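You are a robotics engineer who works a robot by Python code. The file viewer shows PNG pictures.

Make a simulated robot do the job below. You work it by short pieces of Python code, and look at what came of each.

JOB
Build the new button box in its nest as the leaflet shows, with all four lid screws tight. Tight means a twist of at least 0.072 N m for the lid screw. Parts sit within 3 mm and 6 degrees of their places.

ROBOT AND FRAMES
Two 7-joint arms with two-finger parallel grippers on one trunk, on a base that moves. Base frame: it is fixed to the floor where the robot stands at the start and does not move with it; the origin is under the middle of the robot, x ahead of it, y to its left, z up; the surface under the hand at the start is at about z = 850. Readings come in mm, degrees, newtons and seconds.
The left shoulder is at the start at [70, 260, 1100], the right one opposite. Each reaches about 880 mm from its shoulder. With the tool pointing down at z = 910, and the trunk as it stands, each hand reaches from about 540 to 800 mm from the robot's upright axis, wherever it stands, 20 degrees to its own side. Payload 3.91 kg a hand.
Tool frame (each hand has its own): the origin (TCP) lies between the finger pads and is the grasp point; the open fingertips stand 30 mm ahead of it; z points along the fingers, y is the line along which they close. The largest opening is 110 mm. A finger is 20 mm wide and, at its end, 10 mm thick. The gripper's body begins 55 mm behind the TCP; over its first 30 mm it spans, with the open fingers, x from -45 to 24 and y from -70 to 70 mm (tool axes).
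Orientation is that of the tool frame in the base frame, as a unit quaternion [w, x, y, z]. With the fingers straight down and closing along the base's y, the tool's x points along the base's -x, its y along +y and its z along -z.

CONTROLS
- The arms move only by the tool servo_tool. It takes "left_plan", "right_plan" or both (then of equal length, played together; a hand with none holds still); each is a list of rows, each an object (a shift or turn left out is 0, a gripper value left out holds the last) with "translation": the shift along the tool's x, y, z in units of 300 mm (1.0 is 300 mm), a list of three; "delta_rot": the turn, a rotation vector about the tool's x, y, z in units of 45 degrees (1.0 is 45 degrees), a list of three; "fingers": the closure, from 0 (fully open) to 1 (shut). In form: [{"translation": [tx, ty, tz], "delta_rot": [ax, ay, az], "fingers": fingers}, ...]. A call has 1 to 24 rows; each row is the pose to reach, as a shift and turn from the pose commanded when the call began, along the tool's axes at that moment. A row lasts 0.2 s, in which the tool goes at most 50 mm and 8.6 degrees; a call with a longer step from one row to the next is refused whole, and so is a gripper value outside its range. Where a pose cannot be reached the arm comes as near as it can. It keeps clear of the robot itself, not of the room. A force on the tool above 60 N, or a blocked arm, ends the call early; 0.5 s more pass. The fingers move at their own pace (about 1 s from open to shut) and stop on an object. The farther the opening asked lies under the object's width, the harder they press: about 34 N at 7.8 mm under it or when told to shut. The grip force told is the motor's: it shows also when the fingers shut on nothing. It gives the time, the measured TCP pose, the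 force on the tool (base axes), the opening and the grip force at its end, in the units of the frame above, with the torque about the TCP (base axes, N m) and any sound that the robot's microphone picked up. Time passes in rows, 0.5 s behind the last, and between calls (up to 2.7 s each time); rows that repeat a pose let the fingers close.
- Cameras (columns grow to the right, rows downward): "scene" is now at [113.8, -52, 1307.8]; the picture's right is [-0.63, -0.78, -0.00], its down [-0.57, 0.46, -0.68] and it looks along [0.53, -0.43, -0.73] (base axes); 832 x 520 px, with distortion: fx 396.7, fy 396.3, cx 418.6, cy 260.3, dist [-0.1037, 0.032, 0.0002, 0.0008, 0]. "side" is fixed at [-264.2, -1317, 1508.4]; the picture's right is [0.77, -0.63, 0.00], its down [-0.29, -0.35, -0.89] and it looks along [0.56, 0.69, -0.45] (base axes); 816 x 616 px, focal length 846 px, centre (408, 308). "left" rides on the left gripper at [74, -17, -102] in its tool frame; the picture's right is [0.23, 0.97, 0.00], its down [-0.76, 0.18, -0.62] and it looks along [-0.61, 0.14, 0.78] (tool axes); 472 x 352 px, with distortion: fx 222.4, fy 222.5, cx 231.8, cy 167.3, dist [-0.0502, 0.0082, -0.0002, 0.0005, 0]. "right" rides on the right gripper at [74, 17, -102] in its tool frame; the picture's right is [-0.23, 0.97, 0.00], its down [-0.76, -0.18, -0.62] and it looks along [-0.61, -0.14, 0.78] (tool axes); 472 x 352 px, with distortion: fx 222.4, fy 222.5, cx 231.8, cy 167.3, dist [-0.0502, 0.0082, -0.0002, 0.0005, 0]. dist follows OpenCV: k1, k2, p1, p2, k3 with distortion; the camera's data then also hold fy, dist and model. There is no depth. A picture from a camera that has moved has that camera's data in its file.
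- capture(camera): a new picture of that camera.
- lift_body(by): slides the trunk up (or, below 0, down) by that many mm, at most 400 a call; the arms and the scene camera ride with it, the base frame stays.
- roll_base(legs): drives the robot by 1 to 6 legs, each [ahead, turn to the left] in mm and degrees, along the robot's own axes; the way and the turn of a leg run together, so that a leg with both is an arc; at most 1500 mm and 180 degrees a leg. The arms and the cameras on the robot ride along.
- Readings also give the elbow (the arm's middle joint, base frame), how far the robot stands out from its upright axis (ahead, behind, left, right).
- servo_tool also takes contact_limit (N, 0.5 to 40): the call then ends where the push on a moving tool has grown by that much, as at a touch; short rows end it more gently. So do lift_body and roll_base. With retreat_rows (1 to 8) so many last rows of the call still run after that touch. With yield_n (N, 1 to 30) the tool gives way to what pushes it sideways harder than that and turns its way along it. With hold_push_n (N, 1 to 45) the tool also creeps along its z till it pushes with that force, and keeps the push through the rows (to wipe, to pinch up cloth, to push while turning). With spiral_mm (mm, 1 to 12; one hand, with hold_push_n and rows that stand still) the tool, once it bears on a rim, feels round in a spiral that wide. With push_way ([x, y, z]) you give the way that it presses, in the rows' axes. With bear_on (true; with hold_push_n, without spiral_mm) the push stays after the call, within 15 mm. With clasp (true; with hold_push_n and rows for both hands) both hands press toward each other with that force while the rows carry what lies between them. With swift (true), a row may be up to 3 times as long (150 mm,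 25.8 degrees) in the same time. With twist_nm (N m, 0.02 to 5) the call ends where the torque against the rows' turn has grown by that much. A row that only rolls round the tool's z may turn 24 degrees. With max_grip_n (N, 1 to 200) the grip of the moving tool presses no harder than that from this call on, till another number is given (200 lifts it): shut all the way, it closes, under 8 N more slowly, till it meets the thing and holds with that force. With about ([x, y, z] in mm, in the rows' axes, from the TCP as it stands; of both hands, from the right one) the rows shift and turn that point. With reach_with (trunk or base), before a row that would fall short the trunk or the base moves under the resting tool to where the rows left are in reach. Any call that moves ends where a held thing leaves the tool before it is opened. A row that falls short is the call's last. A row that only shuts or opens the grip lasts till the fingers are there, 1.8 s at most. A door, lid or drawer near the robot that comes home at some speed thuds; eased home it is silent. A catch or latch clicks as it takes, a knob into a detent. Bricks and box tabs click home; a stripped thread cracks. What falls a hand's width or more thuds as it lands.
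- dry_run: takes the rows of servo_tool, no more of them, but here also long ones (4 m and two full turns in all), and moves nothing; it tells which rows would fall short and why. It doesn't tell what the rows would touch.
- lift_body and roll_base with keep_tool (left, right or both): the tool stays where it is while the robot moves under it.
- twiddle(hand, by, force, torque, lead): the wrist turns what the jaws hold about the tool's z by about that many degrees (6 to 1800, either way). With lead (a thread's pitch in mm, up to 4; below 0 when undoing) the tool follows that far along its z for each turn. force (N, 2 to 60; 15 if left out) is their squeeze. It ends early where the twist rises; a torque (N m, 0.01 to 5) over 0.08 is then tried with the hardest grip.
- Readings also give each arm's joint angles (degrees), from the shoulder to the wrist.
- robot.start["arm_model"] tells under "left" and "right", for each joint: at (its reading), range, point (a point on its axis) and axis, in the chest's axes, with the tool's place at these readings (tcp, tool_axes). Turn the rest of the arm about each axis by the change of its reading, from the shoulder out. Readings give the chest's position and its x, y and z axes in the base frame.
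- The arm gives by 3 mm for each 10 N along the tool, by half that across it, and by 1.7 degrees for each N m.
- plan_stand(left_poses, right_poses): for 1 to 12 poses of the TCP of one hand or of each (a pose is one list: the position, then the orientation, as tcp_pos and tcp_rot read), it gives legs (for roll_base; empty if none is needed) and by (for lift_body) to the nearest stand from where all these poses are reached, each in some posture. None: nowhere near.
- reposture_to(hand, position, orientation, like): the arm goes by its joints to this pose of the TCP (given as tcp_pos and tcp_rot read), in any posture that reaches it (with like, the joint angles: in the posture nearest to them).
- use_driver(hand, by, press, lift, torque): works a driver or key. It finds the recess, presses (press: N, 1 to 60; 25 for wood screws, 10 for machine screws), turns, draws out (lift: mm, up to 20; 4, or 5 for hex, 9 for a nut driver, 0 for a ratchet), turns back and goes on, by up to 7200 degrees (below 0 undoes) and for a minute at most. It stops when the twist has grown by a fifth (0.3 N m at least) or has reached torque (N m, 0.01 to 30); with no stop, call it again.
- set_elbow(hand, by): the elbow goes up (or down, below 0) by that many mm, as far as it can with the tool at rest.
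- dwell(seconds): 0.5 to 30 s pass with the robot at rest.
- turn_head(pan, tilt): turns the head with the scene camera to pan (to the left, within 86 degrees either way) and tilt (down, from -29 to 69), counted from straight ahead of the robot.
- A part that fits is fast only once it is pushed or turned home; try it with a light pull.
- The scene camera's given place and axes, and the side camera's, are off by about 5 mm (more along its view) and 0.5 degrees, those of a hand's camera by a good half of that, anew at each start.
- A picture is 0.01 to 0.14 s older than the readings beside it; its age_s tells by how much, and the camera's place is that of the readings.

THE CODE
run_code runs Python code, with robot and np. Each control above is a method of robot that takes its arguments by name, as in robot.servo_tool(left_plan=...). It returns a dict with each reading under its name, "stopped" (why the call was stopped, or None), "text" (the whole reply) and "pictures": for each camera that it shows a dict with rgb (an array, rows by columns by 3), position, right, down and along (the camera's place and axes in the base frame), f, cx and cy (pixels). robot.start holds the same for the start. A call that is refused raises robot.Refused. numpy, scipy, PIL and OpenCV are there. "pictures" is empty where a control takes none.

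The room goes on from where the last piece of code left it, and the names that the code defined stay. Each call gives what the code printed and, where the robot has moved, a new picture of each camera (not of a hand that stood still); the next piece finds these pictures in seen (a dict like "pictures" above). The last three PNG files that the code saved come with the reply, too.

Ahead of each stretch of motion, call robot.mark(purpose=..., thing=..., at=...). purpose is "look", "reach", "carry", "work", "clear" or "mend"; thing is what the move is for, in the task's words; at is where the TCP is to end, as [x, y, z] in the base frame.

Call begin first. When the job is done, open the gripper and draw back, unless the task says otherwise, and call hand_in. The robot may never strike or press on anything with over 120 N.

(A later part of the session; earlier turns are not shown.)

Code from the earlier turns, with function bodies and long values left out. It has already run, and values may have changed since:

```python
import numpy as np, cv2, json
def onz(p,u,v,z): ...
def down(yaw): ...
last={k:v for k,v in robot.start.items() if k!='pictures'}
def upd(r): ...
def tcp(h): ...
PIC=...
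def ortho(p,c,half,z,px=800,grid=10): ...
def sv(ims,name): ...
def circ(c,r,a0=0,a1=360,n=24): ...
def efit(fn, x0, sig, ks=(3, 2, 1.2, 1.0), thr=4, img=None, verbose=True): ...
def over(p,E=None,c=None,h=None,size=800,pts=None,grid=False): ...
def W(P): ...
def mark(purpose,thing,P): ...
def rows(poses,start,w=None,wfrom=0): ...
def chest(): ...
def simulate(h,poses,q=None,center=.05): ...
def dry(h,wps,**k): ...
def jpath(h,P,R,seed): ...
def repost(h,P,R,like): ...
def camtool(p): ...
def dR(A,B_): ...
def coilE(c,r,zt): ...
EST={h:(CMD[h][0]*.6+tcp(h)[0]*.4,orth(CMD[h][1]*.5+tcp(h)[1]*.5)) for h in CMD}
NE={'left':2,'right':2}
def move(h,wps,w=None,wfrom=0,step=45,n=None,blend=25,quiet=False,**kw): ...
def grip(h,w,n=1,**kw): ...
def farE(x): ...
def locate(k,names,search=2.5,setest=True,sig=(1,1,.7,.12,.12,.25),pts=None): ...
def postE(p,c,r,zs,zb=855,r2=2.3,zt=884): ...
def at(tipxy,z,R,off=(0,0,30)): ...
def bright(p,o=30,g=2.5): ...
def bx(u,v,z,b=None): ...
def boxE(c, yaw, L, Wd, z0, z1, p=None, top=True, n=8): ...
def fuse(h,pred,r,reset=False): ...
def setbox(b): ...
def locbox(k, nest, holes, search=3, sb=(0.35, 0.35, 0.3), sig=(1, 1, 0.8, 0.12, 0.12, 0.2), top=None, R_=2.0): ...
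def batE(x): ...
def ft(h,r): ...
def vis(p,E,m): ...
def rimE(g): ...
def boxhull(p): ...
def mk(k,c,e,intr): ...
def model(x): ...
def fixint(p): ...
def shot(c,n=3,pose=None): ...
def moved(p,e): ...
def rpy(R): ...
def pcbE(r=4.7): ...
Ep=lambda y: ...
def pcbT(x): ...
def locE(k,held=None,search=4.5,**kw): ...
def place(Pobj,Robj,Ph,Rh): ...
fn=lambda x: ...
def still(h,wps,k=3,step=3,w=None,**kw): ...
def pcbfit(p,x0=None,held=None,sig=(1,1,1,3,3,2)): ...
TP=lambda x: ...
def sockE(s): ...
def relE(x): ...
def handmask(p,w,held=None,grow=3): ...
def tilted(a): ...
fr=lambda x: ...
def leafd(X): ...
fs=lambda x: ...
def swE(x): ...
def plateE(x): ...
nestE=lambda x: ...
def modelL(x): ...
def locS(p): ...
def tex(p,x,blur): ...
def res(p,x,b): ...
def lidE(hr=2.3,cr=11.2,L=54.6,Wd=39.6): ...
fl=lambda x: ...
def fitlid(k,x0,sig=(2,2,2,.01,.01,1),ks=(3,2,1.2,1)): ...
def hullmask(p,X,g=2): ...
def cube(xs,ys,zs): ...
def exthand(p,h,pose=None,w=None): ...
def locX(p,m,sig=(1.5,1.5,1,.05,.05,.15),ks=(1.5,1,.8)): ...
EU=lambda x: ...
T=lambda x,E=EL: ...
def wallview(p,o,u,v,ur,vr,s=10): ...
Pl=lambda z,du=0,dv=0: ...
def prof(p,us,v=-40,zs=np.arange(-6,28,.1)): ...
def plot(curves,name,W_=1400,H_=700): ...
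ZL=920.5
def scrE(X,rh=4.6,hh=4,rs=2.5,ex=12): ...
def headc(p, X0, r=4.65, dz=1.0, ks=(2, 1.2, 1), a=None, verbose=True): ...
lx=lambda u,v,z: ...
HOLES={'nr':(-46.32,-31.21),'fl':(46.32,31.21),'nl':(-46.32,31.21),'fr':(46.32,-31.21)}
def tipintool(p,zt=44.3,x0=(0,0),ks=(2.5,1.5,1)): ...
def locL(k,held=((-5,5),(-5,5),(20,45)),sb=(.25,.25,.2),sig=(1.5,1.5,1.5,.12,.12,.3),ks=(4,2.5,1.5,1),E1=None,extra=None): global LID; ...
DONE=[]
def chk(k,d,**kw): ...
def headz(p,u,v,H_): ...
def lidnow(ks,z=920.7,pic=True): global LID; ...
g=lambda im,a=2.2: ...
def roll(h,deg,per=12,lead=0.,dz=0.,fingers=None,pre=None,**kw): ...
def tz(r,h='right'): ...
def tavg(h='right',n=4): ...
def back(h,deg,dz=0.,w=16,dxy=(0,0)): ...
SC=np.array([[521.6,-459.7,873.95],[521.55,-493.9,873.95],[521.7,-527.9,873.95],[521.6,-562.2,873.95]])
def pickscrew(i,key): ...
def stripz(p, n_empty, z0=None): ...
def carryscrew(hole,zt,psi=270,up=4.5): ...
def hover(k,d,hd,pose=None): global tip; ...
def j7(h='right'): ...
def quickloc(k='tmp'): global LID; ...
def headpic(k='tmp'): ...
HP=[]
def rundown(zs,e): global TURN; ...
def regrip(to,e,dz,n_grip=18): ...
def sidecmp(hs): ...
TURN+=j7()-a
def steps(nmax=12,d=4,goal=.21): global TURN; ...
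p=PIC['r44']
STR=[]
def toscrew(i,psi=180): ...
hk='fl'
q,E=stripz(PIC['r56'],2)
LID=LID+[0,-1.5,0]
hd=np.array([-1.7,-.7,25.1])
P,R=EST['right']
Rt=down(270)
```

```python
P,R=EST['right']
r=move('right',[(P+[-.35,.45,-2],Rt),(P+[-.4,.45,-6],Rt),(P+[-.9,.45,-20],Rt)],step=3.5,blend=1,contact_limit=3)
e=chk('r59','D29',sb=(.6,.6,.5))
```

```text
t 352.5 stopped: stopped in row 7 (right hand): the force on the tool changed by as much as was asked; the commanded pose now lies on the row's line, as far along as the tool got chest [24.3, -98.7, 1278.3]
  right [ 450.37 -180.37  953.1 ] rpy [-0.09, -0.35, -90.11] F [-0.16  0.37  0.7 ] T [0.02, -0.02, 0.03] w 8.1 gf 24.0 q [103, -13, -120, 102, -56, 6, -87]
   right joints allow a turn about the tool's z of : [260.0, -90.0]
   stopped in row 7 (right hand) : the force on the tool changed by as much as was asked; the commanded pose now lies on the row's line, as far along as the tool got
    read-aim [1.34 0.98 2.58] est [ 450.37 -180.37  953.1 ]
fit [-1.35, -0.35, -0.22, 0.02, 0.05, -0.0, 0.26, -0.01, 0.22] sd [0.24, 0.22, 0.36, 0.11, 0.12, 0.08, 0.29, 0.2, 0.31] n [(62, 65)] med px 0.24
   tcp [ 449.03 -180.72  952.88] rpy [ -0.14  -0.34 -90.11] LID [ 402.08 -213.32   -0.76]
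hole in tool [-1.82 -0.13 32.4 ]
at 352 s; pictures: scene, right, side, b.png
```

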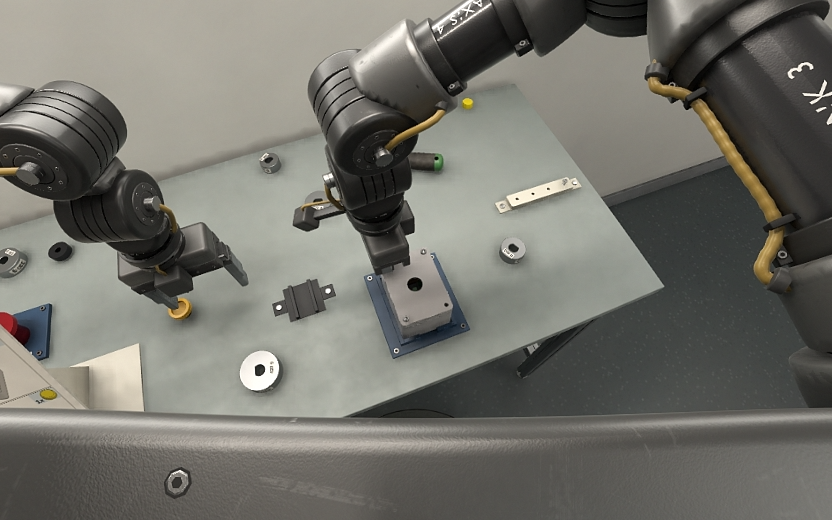

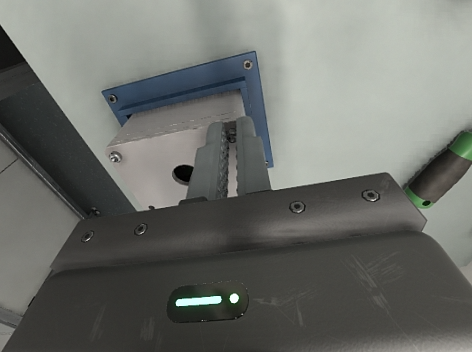

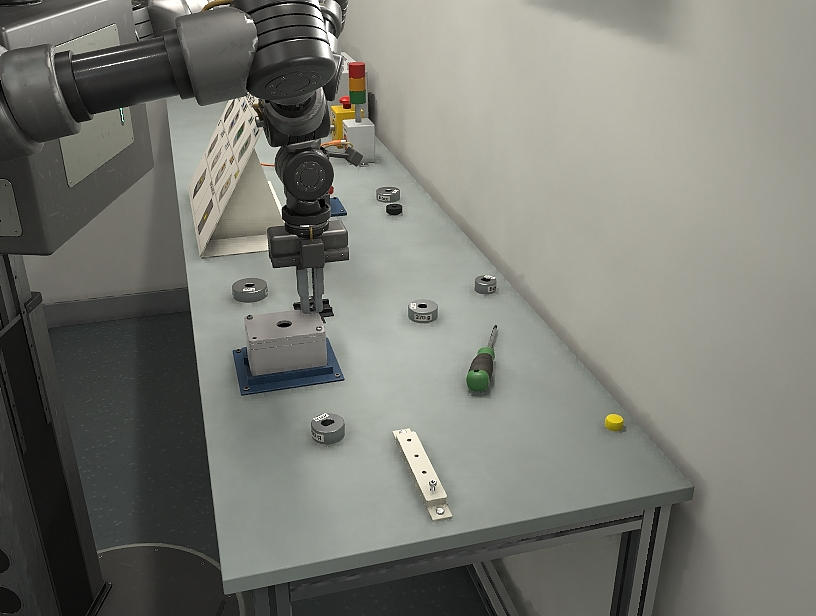

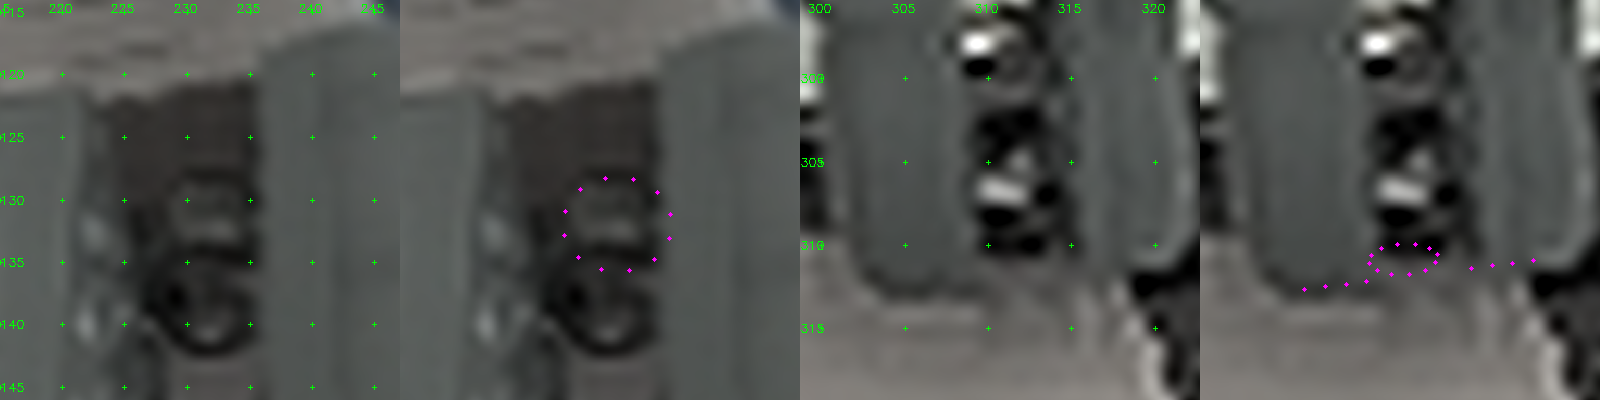

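```python
mark('work','lid screw',EST['right'][0])
def rundown(plan,e):
    global TURN
    for za,lead in plan:
        Fz=last['right_contact_force'][2];dz=float(np.clip((e[2]-za)*.8-max(Fz-1,0)/3,-2.5,.6))
        regrip(-150,e,dz);a=j7();r=roll('right',150-a,per=20,lead=lead);TURN+=j7()-a;e=quickloc();PIC['tmp']['H']=lx(*HOLES[hk],ZL);HP.append(PIC['tmp'])
        if r['stopped'] or 'heard' in r or abs(e[2]-32.6)>1.6 or np.hypot(e[0]+.8,e[1])>3 or not 7<r['right_gripper_width']<9 or np.linalg.norm(r['right_contact_force'])>10: print('CHECK');break
    print('TURN',TURN)
    sv([over(q,circ(q['H']+[0,0,4],3.7,n=16),np.array([232,134]),11,260,grid=True) for q in HP[-6:]],'c.png');return e
TURN=0;HP=[]
e=rundown([(33.8,1.1),(33.4,.6),(33.2,.5),(33.0,.4),(32.9,.3),(32.8,.3)],e)
```

```text
t 355.0 stopped: None chest [24.3, -98.8, 1278.7]
  right [ 449.4 -180.9  953.2] rpy [0.0, 0.0, -27.42] F [-0.42 -0.29  0.3 ] T [-0.01, 0.0, 0.05] w 8.0 gf 21.1 q [104, -13, -121, 103, -54, 7, -150]
   right joints allow a turn about the tool's z of : [330.0, -30.0]
t 358.5 stopped: None chest [24.1, -98.8, 1275.9]
  right [ 450.44 -180.78  952.7 ] rpy [-0.12, -0.1, 32.69] F [ 0.37  0.16 -0.1 ] T [0.03, 0.03, 0.01] w 8.0 gf 21.6 q [95, -9, -108, 101, -71, 1, 146]
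   right joints allow a turn about the tool's z of : [30.0, -260.0]
   rolled 295.2 tz 0.01
   hole in tool [-0.61 -0.23 32.77] LID [ 402.56 -211.87   -1.21]
t 362.6 stopped: None chest [24.3, -98.1, 1278.0]
  right [ 448.01 -180.96  952.9 ] rpy [0.36, -0.2, -31.27] F [0.32 1.77 0.8 ] T [0.02, -0.02, 0.0] w 8.1 gf 24.2 q [106, -14, -124, 104, -50, 7, -144]
   right joints allow a turn about the tool's z of : [320.0, -30.0]
t 366.1 stopped: None chest [25.1, -98.0, 1277.3]
  right [ 448.33 -180.93  952.5 ] rpy [0.13, 0.1, 34.42] F [-0.84  0.18  0.1 ] T [-0.01, -0.05, 0.01] w 8.1 gf 23.3 q [94, -9, -108, 101, -71, 1, 144]
   right joints allow a turn about the tool's z of : [30.0, -260.0]
   rolled 287.8 tz 0.01
   hole in tool [-1.74 -0.51 32.28] LID [ 402.71 -211.51   -1.12]
t 370.7 stopped: None chest [23.7, -98.4, 1277.6]
  right [ 450.85 -179.95  953.6 ] rpy [-0.2, -0.11, -31.78] F [-0.67 -0.72  0.4 ] T [-0.01, -0.04, -0.01] w 8.0 gf 23.2 q [106, -14, -123, 103, -51, 7, -144]
   right joints allow a turn about the tool's z of : [320.0, -30.0]
t 374.2 stopped: None chest [24.0, -98.4, 1278.1]
  right [ 450.74 -180.21  953.3 ] rpy [0.1, -0.12, 34.07] F [-0.46 -0.2   0.3 ] T [-0.05, 0.03, -0.04] w 8.1 gf 23.5 q [94, -9, -107, 100, -72, 0, 144]
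   right joints allow a turn about the tool's z of : [30.0, -270.0]
   rolled 287.6 tz -0.04
   hole in tool [-0.4  -0.55 32.84] LID [ 402.87 -212.45   -0.89]
t 378.7 stopped: None chest [24.0, -98.2, 1277.3]
  right [ 450.89 -182.32  952.  ] rpy [0.26, 0.01, -32.55] F [-1.44 -0.19  1.  ] T [0.01, 0.02, -0.01] w 8.1 gf 23.7 q [105, -14, -122, 103, -52, 7, -144]
   right joints allow a turn about the tool's z of : [320.0, -30.0]
t 382.2 stopped: None chest [23.7, -97.9, 1278.1]
  right [ 449.64 -181.45  952.3 ] rpy [-0.02, -0.23, 33.61] F [-1.67  0.59  0.2 ] T [-0.05, 0.01, 0.02] w 8.1 gf 23.8 q [94, -9, -108, 101, -70, 1, 144]
   right joints allow a turn about the tool's z of : [30.0, -250.0]
   rolled 288.1 tz 0.02
   hole in tool [-0.16 -0.44 32.69] LID [ 402.42 -212.58   -1.46]
t 386.8 stopped: None chest [25.6, -98.3, 1278.8]
  right [ 449.75 -181.95  952.1 ] rpy [0.0, 0.0, -32.14] F [0.95 1.83 0.2 ] T [0.02, -0.02, 0.0] w 7.9 gf 23.6 q [104, -13, -120, 102, -55, 6, -145]
   right joints allow a turn about the tool's z of : [320.0, -30.0]
t 390.2 stopped: None chest [25.3, -98.5, 1278.4]
  right [ 449.02 -182.26  953.4 ] rpy [0.23, -0.02, 32.69] F [-1.04  1.4   0.6 ] T [0.09, 0.04, -0.01] w 7.9 gf 23.6 q [94, -9, -108, 101, -70, 1, 145]
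   right joints allow a turn about the tool's z of : [30.0, -260.0]
   rolled 290.5 tz -0.01
   hole in tool [-1.69 -0.38 33.12] LID [ 402.51 -212.42   -1.13]
t 394.6 stopped: None chest [25.3, -98.5, 1277.1]
  right [ 450.56 -180.29  951.1 ] rpy [0.05, -0.1, -31.98] F [-0.68  0.58  0.4 ] T [0.0, 0.02, 0.01] w 7.9 gf 24.1 q [104, -13, -121, 103, -54, 6, -145]
   right joints allow a turn about the tool's z of : [320.0, -30.0]
t 398.0 stopped: None chest [25.2, -97.8, 1276.7]
  right [ 449.67 -181.    952.7 ] rpy [-0.22, 0.13, 32.92] F [-2.4   0.27  1.8 ] T [0.02, 0.1, 0.06] w 8.1 gf 24.2 q [94, -9, -108, 100, -71, 1, 145]
   right joints allow a turn about the tool's z of : [30.0, -260.0]
   rolled 290.2 tz 0.06
   hole in tool [-0.6  -0.44 32.21] LID [ 402.62 -211.81   -1.31]
TURN 1739.4
at 398 s; pictures: scene, right, side, c.png
```

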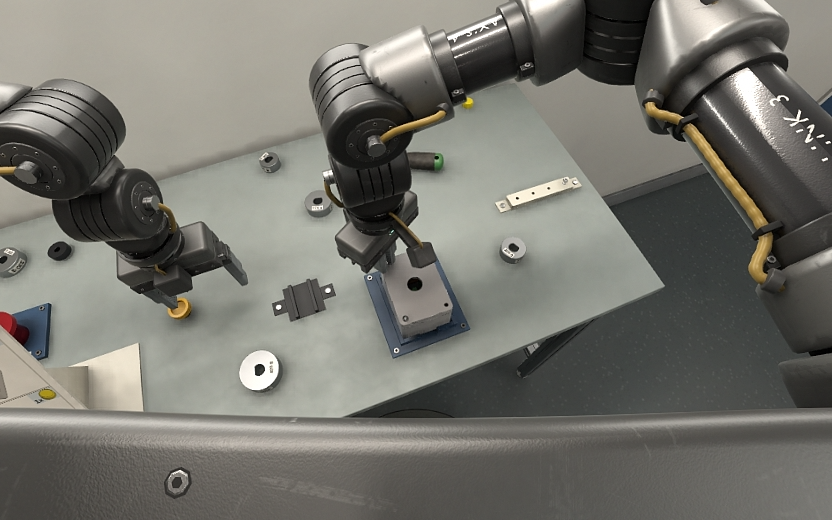

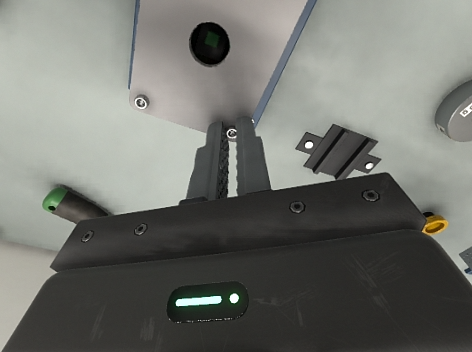

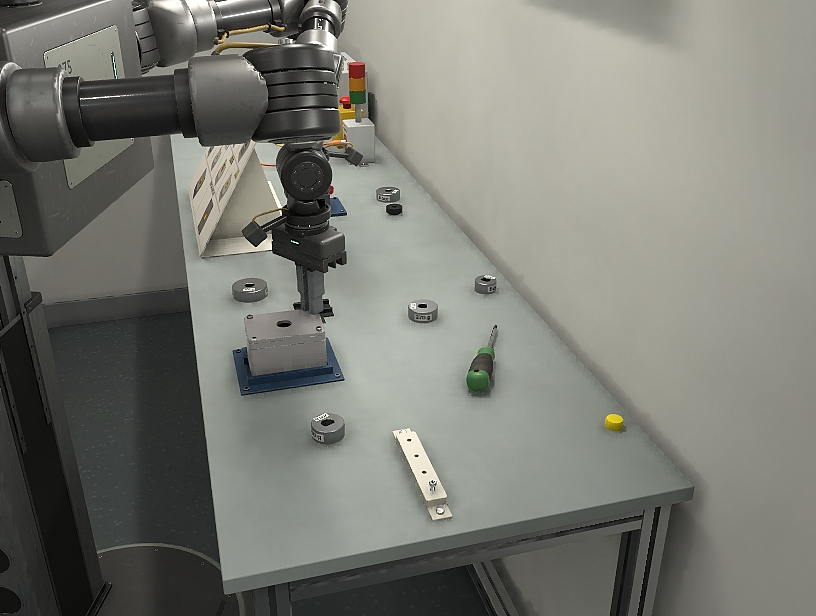

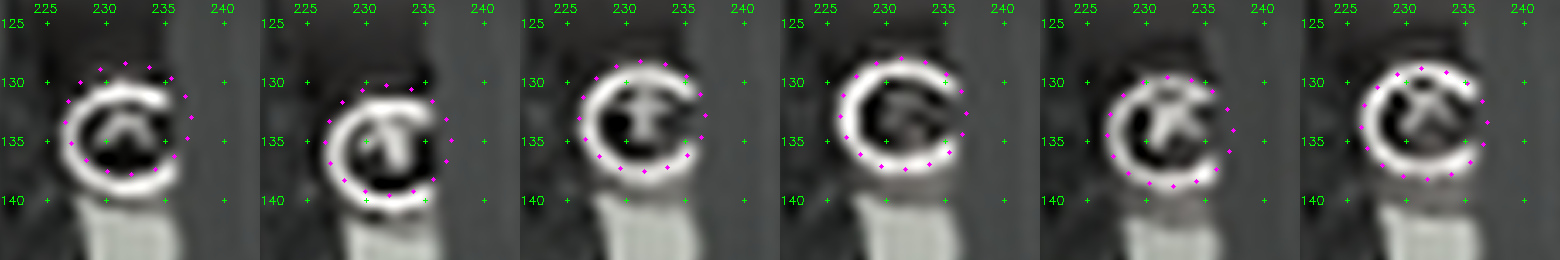

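```python
r=regrip(-10,e,-.4,200)
v=steps(12,4.5);tavg(n=2);e=quickloc('r60');H_=lx(*HOLES[hk],ZL)
sv([g(over(PIC['r60'],circ(H_+[0,0,4],3.7,n=16),np.array([232,134]),11,400),1.5)],'c.png')
```

```text
t 401.2 stopped: None chest [25.5, -98.0, 1277.9]
  right [ 449.99 -181.74  952.5 ] rpy [-0.01, 0.11, -171.55] F [0.67 2.47 0.4 ] T [0.06, -0.04, 0.01] w 7.4 gf 33.8 q [104, -13, -121, 103, -54, 7, -5]
   right joints allow a turn about the tool's z of : [180.0, -140.0]
-2 tz 0.09 w 7.2 gf 33.5 F [1.4, 3.6, 0.8] 
3 tz 0.13 w 7.2 gf 33.9 F [0.2, 3.6, 1.0] 
   torques z [0.13, 0.12, 0.05] mean [0.017, -0.017, 0.1] F [0.68 2.65 1.  ]
   hole in tool [-2.09 -0.71 32.53] LID [ 402.42 -211.84   -1.06]
at 403 s; pictures: scene, right, side, c.png
```

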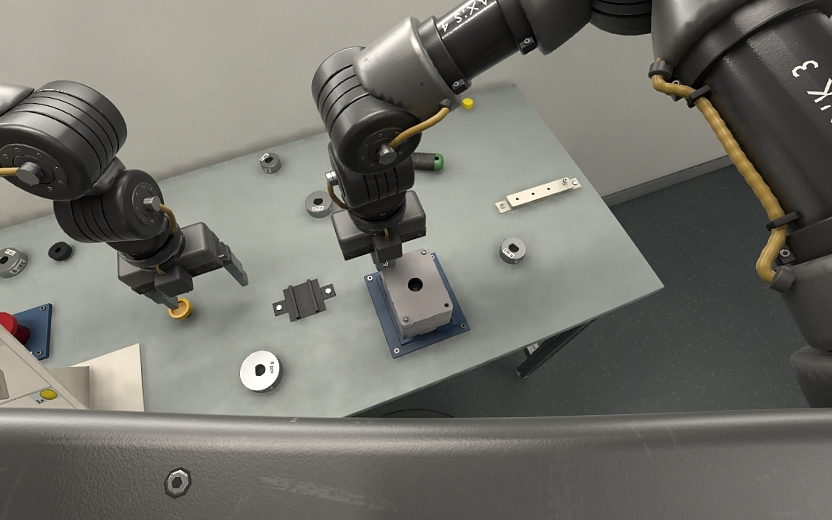

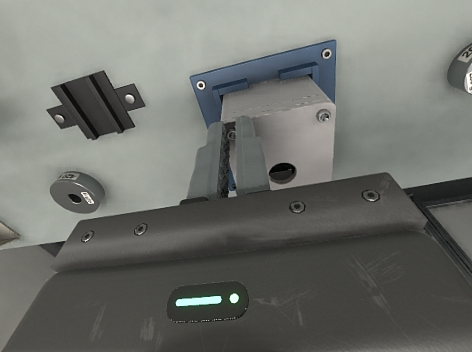

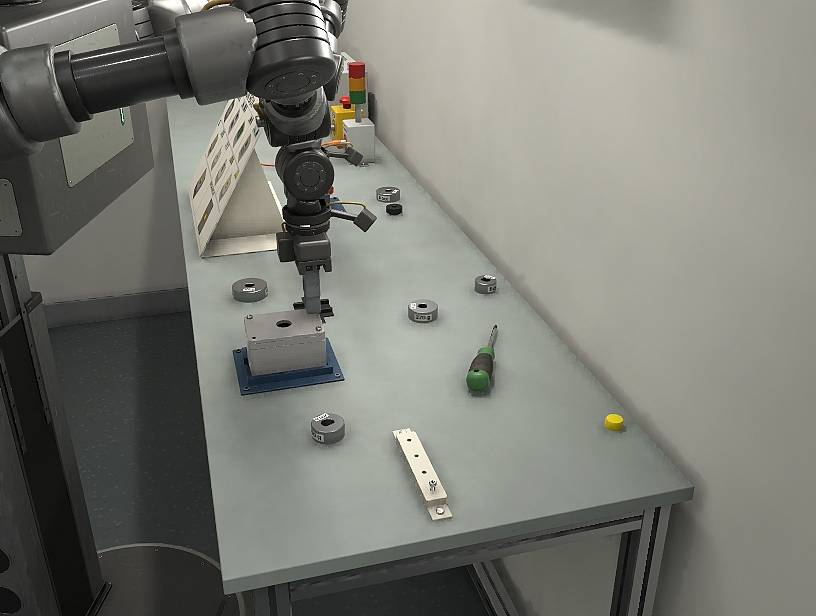

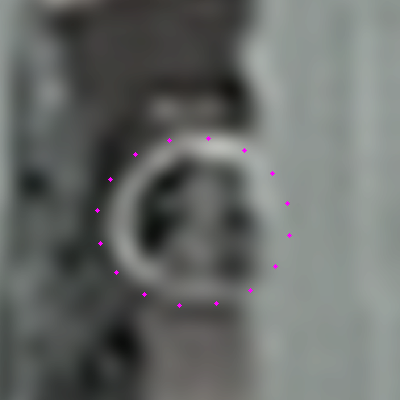

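```python
v=steps(5,4.5,.23);tavg(n=1)
```

```text
7 tz 0.08 w 7.4 gf 33.9 F [1.7, 1.3, 0.7] 
12 tz 0.08 w 7.4 gf 33.7 F [1.1, 1.6, 0.5] 
16 tz 0.07 w 7.5 gf 33.7 F [1.8, 2.4, 0.3] 
20 tz 0.07 w 7.7 gf 34.4 F [2.5, 2.2, 3.0] 
24 tz 0.12 w 7.8 gf 33.8 F [0.6, 1.9, 0.6] 
   torques z [0.12, 0.07] mean [0.045, -0.01, 0.095] F [-0.24  2.06  0.81]
at 406 s; pictures: scene, right, side
```

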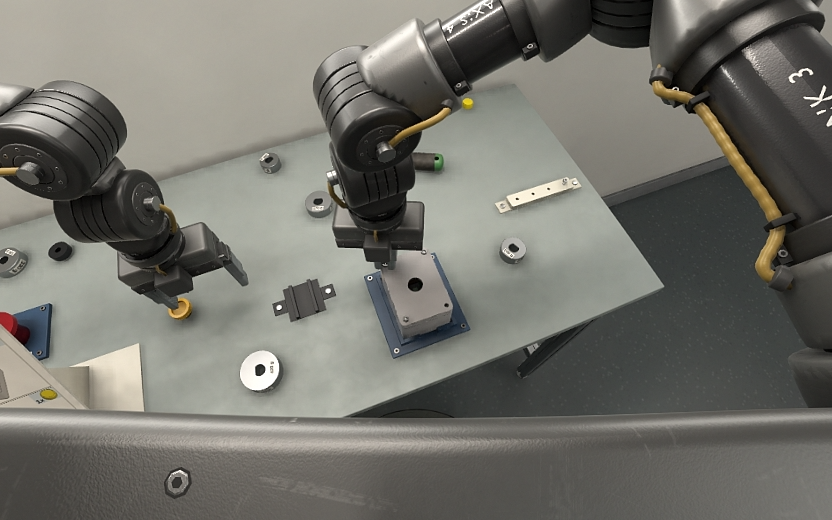

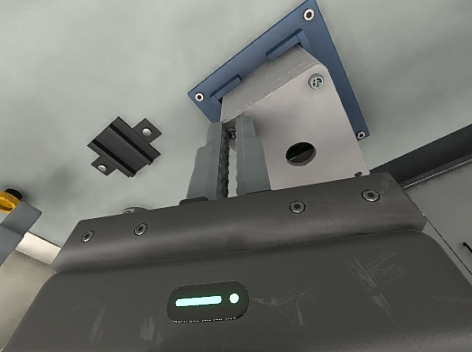

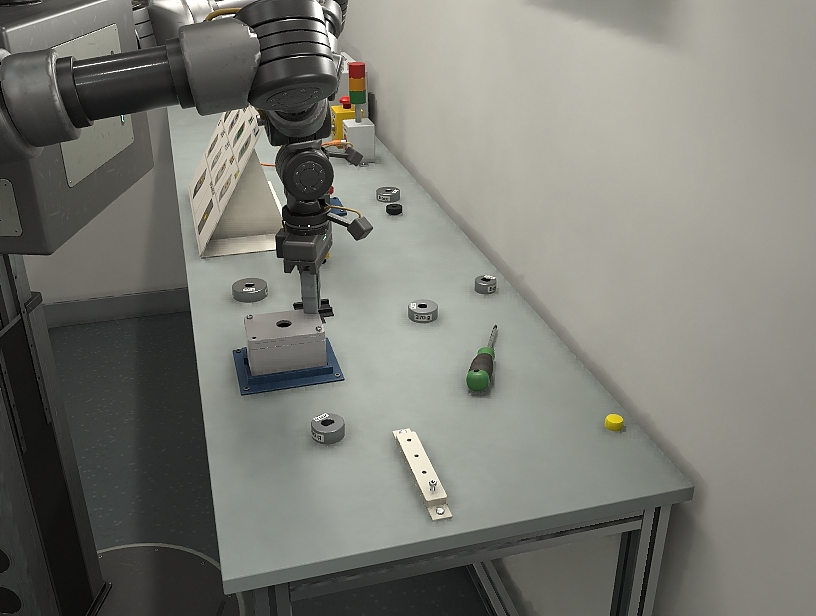

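```python
v=steps(5,8,.25);tavg(n=1)
```

```text
32 tz 0.04 w 7.6 gf 34.2 F [-0.1, 3.0, 0.6] 
40 tz 0.02 w 7.6 gf 33.2 F [0.4, 2.5, 3.3] 
47 tz 0.06 w 7.5 gf 34.3 F [0.2, -0.3, -0.2] 
55 tz 0.13 w 7.4 gf 34.3 F [-0.1, 0.3, 3.3] 
63 tz 0.1 w 7.0 gf 33.0 F [-1.0, -0.7, 0.7] 
   torques z [0.1, 0.05] mean [-0.01, 0.0, 0.075] F [-0.86 -0.6   0.17]
at 409 s; pictures: scene, right, side
```

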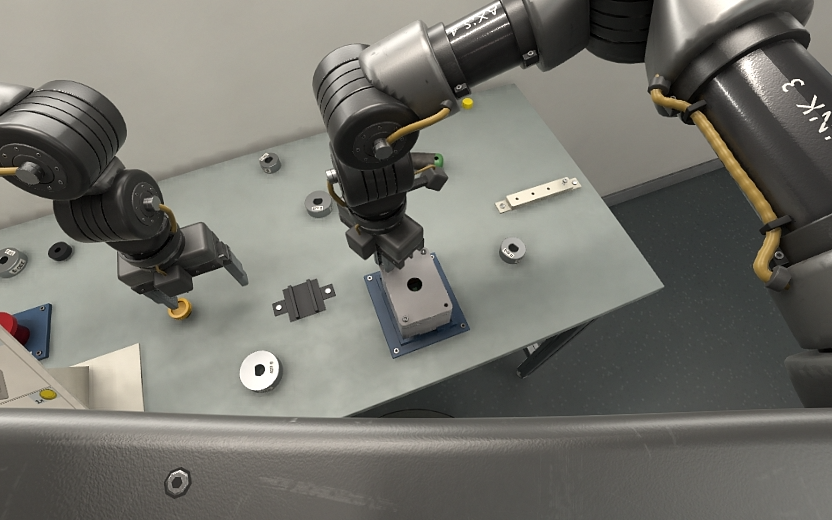

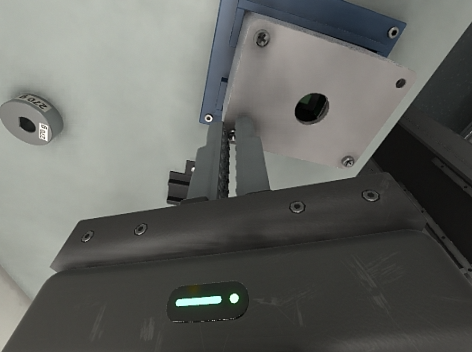

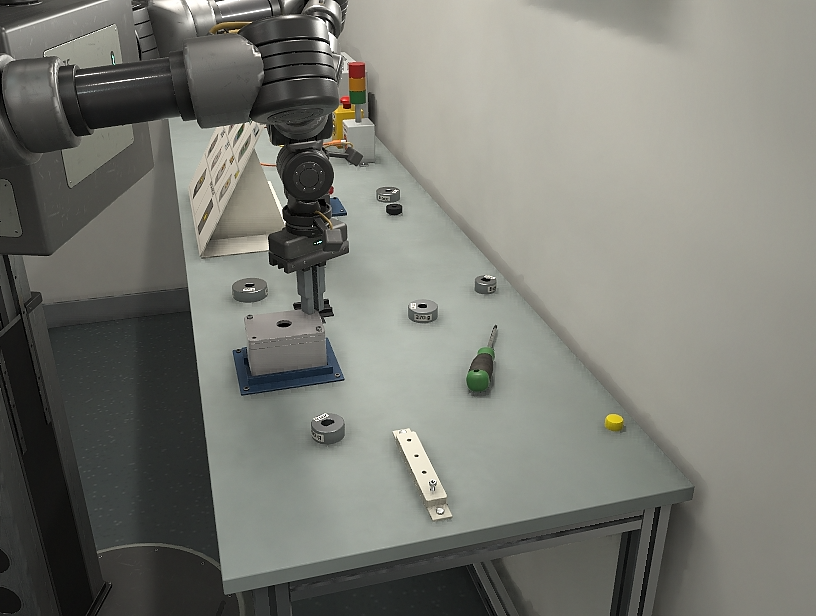

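```python
e=quickloc('r61');PIC['r61']['H']=lx(*HOLES[hk],ZL)
def headtop(q,H_=None,uv=None,z=2.5,gain=1.3):
    X=onz(q,*uv,ZL+3.9) if uv is not None else H_
    return g(ortho(q,X[:2],6.5,ZL+z,320,0),gain)
row1=[headtop(q,q['H']) for q in HP[2:]]+[headtop(PIC['r61'],PIC['r61']['H'],gain=1.8)]
xs=[]
for k,uv in(('r38',(232.3,135.6)),('r39',(232.4,135.7)),('r40',(232.5,135.7)),('r43',(232.1,135.0))):
    q=PIC[k];P,R=q['tcp'];q=moved(q,np.r_[0,0,ZL+32.1-P[2],0,0,0]);xs.append(headtop(q,uv=uv))
xs.append(headtop(PIC['r61'],lx(*HOLES['fr'],ZL),gain=1.8))
sv([np.vstack([np.hstack(row1),np.hstack(xs)])],'c.png')
```

```text
hole in tool [-2.75 -0.73 32.54] LID [ 402.82 -211.42   -1.07]
at 409 s; pictures: c.png
```

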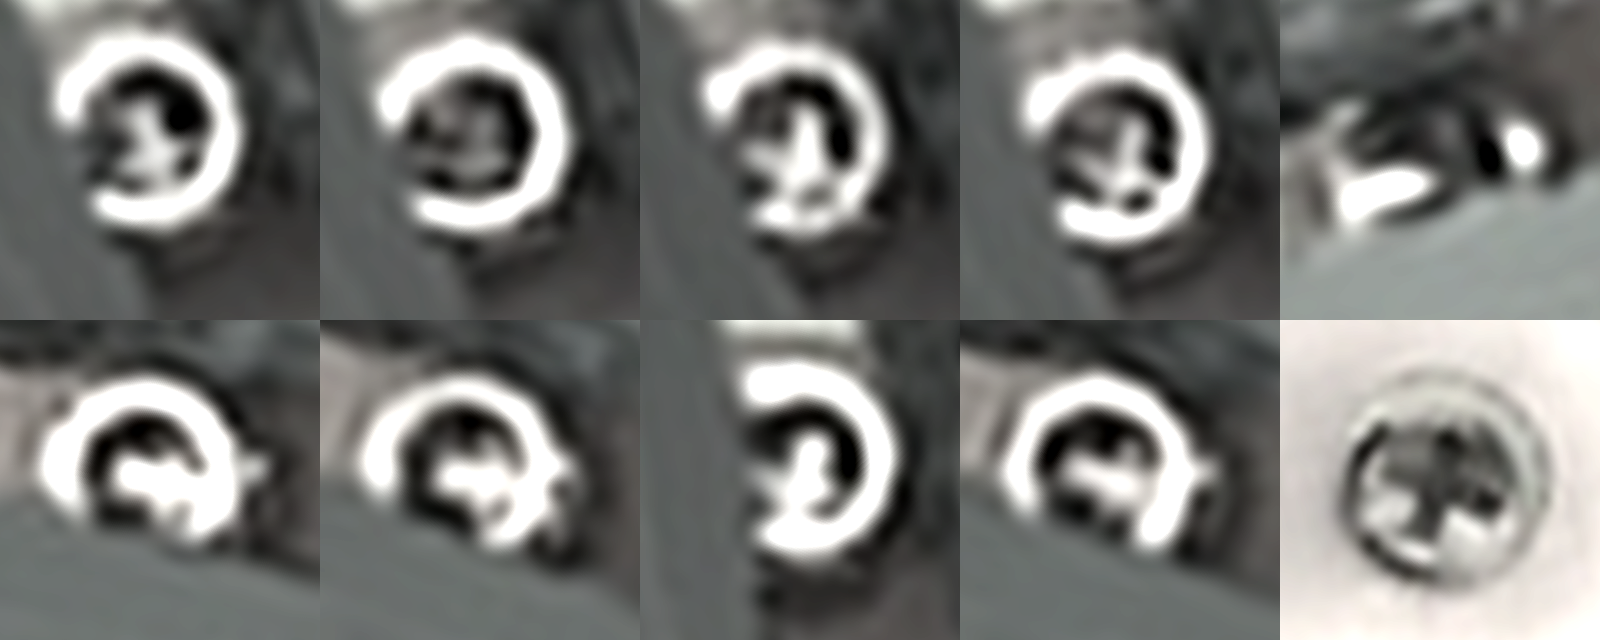

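```python
r=regrip(-22,e,.55,200)
v=steps(8,5,.26);tavg(n=2)
```

```text
t 411.6 stopped: None chest [24.4, -98.1, 1278.1]
  right [ 448.84 -182.12  952.4 ] rpy [-0.12, 0.11, -158.32] F [ 0.29  0.34 -0.1 ] T [-0.07, 0.04, 0.03] w 8.1 gf 33.9 q [103, -13, -120, 102, -55, 6, -19]
   right joints allow a turn about the tool's z of : [190.0, -150.0]
-14 tz 0.03 w 8.0 gf 34.3 F [0.2, -1.6, 0.6] 
-10 tz 0.06 w 7.9 gf 33.6 F [-0.1, -1.0, 0.0] 
-5 tz 0.09 w 7.9 gf 34.0 F [-0.7, 0.5, 0.7] 
0 tz 0.07 w 7.9 gf 33.8 F [-0.9, -0.6, -0.2] 
5 tz 0.1 w 7.5 gf 33.6 F [-0.1, 0.3, 1.0] 
9 tz 0.06 w 7.8 gf 33.9 F [-0.3, -0.9, 0.6] 
14 tz 0.11 w 8.1 gf 34.4 F [-0.5, -0.9, 0.4] 
19 tz 0.08 w 8.0 gf 34.2 F [-0.9, -0.9, 0.7] 
   torques z [0.08, 0.05, 0.0] mean [0.007, -0.02, 0.043] F [-0.07 -0.66  0.9 ]
at 417 s; pictures: scene, right, side
```

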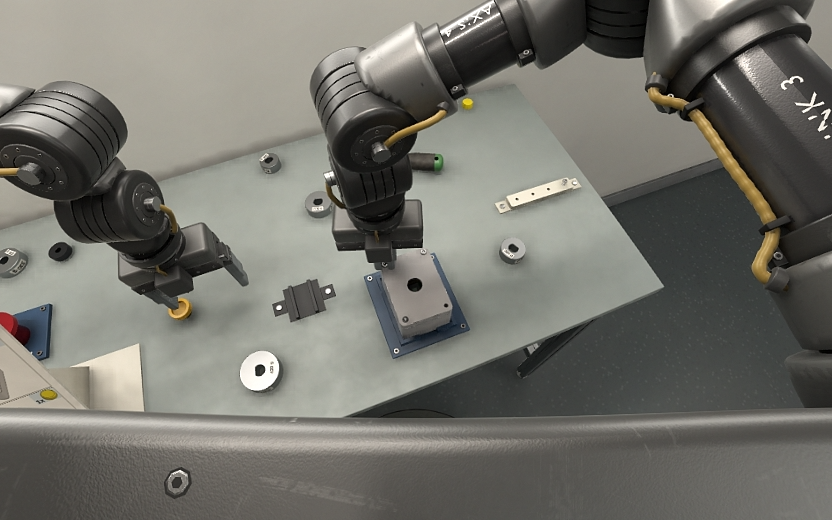

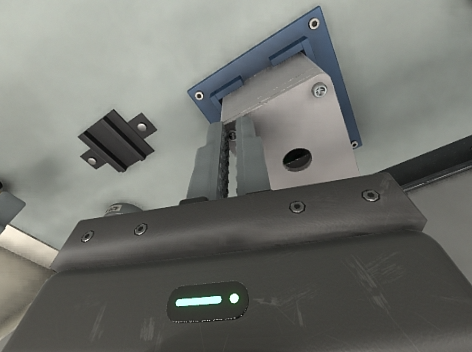

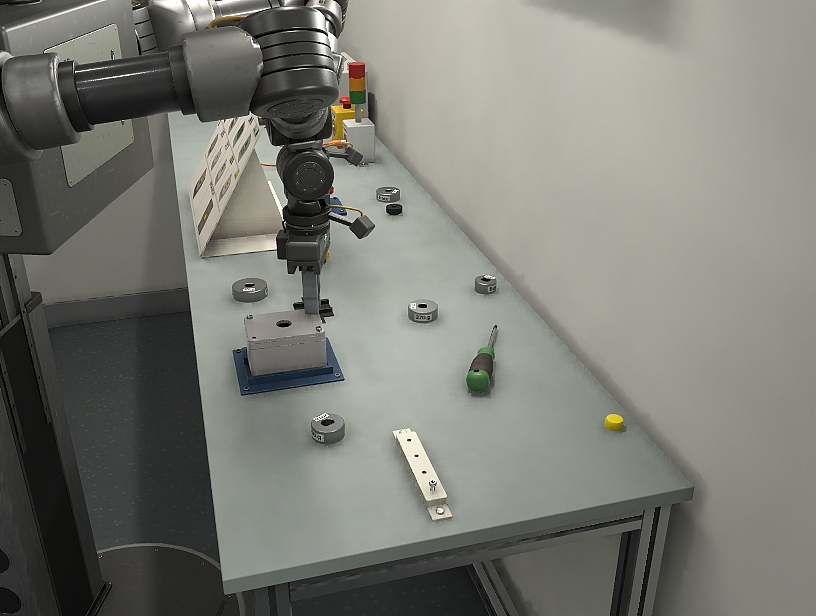

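```python
DONE.append('fl')
r=toscrew(3)
PIC['r62']=shot('right',4,tcp('right'));q,E=stripz(PIC['r62'],3);EST['right']=q['tcp'];NE['right']=5;print(q['tcp'][0])
sv([over(q,np.vstack([E,circ(SC[3],2.72,n=12)]),size=1000)[280:720]],'c.png')
hk='nr';xL=lidnow(('Stmp','Dtmp'),pic=False);sv(sidecmp(['fr','nl','fl'])+[over(PIC['Dtmp'],None,np.array([286,335]),55,400)],'b.png')
PIC['S30']=PIC['Stmp'];PIC['D30']=PIC['Dtmp']
```

```text
t 420.5 stopped: None chest [25.6, -98.6, 1284.9]
  right [ 520.36 -560.65  907.1 ] rpy [-0.47, 0.02, 179.97] F [-0.43  0.25 -0.1 ] T [0.02, 0.0, 0.02] w 18.0 gf 0.0 q [93, 25, -124, 74, -58, 12, -59]
   right joints allow a turn about the tool's z of : [240.0, -120.0]
    read-aim [-1.74  1.55 -3.1 ] est [ 521.23 -561.43  908.65]
fit [0.73, -0.04, 2.17, -0.19, 0.03, 0.04] sd [0.17, 0.16, 0.27, 0.15, 0.11, 0.09] n [(73, 74)] med px 0.16
[ 521.09 -560.69  909.27]
fit [0.68, -0.52, 1.93, 0.02, -0.0, -0.02] sd [0.57, 0.59, 0.87, 0.05, 0.05, 0.08] n [(61, 61)] med px 0.12
fit [402.63, -211.17, 920.74, -0.24, 0.0, 179.42] sd [0.11, 0.1, 0.11, 0.18, 0.22, 0.22] n [(56, 56), (51, 53)] med px 0.21
LID [ 402.63 -211.17   -0.58] top 920.74
at 421 s; pictures: scene, right, side, c.png, b.png
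```

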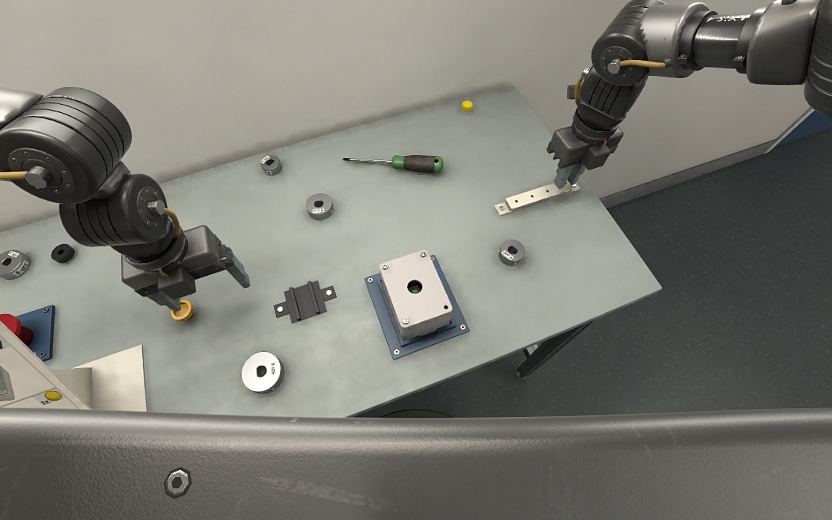

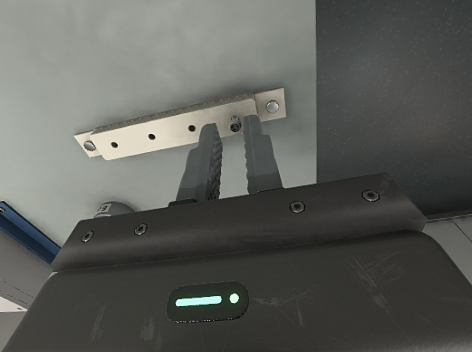

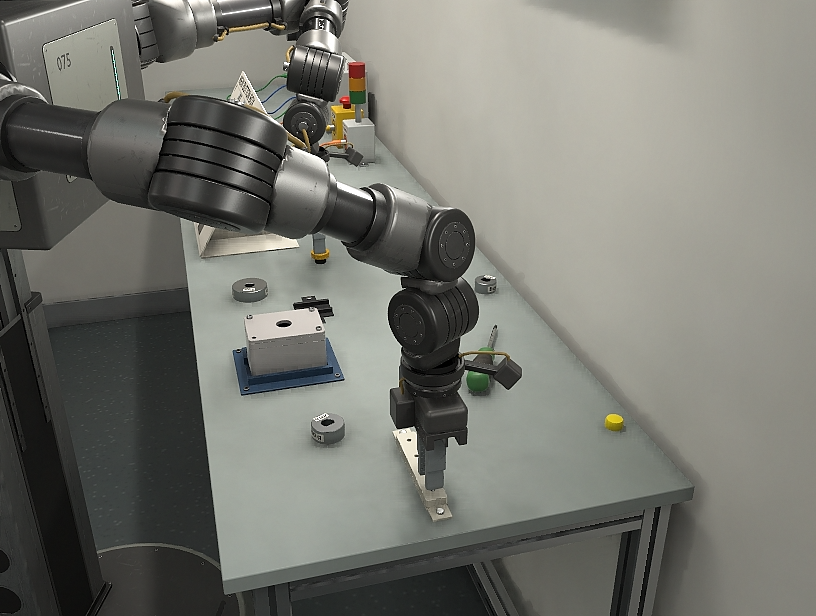

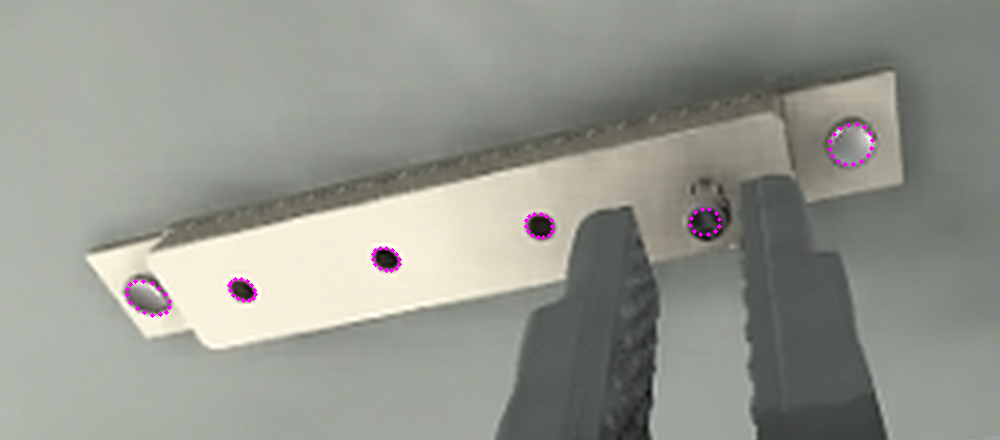

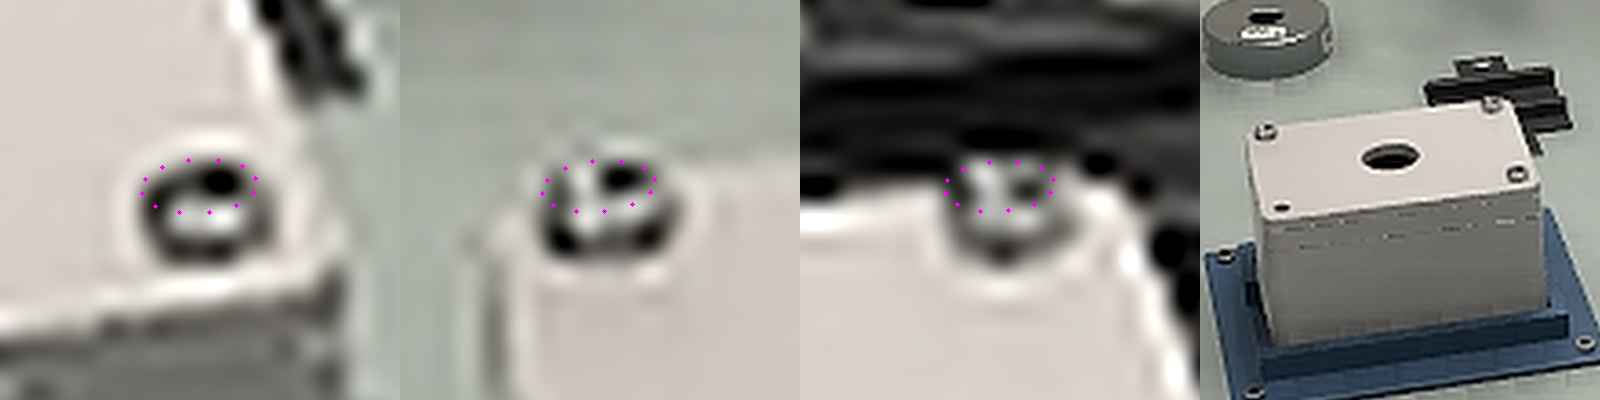

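```python
P,R=EST['right'];Pg=at(SC[3][:2],SC[3][2],down(180),(-.5,0,26.25));EST['right']=(P+(Pg-P)*[.35,.35,0]-[0,0,.4],R)
pickscrew(3,'r63');q,E=stripz(PIC['r63'],3);P,R=q['tcp'];hd=R.T@(SC[3]-P);print('head in tool',hd);EST['right']=q['tcp']
hd[1]*=.65
LID=LID+[0,-1.0,0]
carryscrew(hk,hd[2]+21.0)
e=hover('r64','D31',hd)
```

```text
t 421.5 stopped: None chest [25.3, -98.8, 1284.8]
  right [ 522.72 -562.57  901.4 ] rpy [0.05, -0.22, 179.97] F [-0.08 -0.58 -0.5 ] T [0.04, 0.0, 0.03] w 18.0 gf 0.0 q [92, 24, -125, 73, -58, 11, -60]
   right joints allow a turn about the tool's z of : [240.0, -120.0]
    read-aim [ 0.62 -0.37  0.9 ] est [ 522.22 -562.27  900.68]
t 422.5 stopped: None chest [25.2, -98.7, 1284.9]
  right [ 523.11 -562.73  901.2 ] rpy [0.05, -0.22, 179.97] F [0.76 0.   0.4 ] T [-0.02, 0.0, 0.03] w 8.1 gf 17.5 q [92, 24, -125, 73, -58, 12, -60]
   left_mean force : [0.11, -0.04, 0.03]
   right_mean force : [0.16, 0.23, -0.25]
   right joints allow a turn about the tool's z of : [240.0, -120.0]
fit [0.94, -0.18, 1.27, -0.28, 0.03, 0.02] sd [0.17, 0.13, 0.26, 0.14, 0.11, 0.09] n [(73, 74)] med px 0.15
head in tool [-1.53 -0.4  28.  ]
t 426.0 stopped: None chest [25.1, -98.9, 1285.2]
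  right [ 356.08 -242.97  972.  ] rpy [-0.0, 0.41, -90.11] F [0.54 0.78 0.3 ] T [-0.02, 0.01, -0.01] w 8.1 gf 17.9 q [102, -2, -115, 128, -62, -6, -76]
   right joints allow a turn about the tool's z of : [240.0, -90.0]
fit [-0.52, -0.14, 0.82, -0.04, 0.03, 0.09, -0.09, 0.02, -0.12] sd [0.29, 0.58, 0.21, 0.12, 0.11, 0.16, 0.19, 0.56, 0.18] n [(54, 54)] med px 0.1
   tcp [ 355.56 -243.1   972.82] rpy [ -0.03   0.38 -90.02] LID [ 402.54 -212.15   -0.7 ]
tip [-1.53 -0.26 49.  ] tip-hole [-0.57 -1.52  3.31]
at 426 s; pictures: scene, right, side, b.png
```

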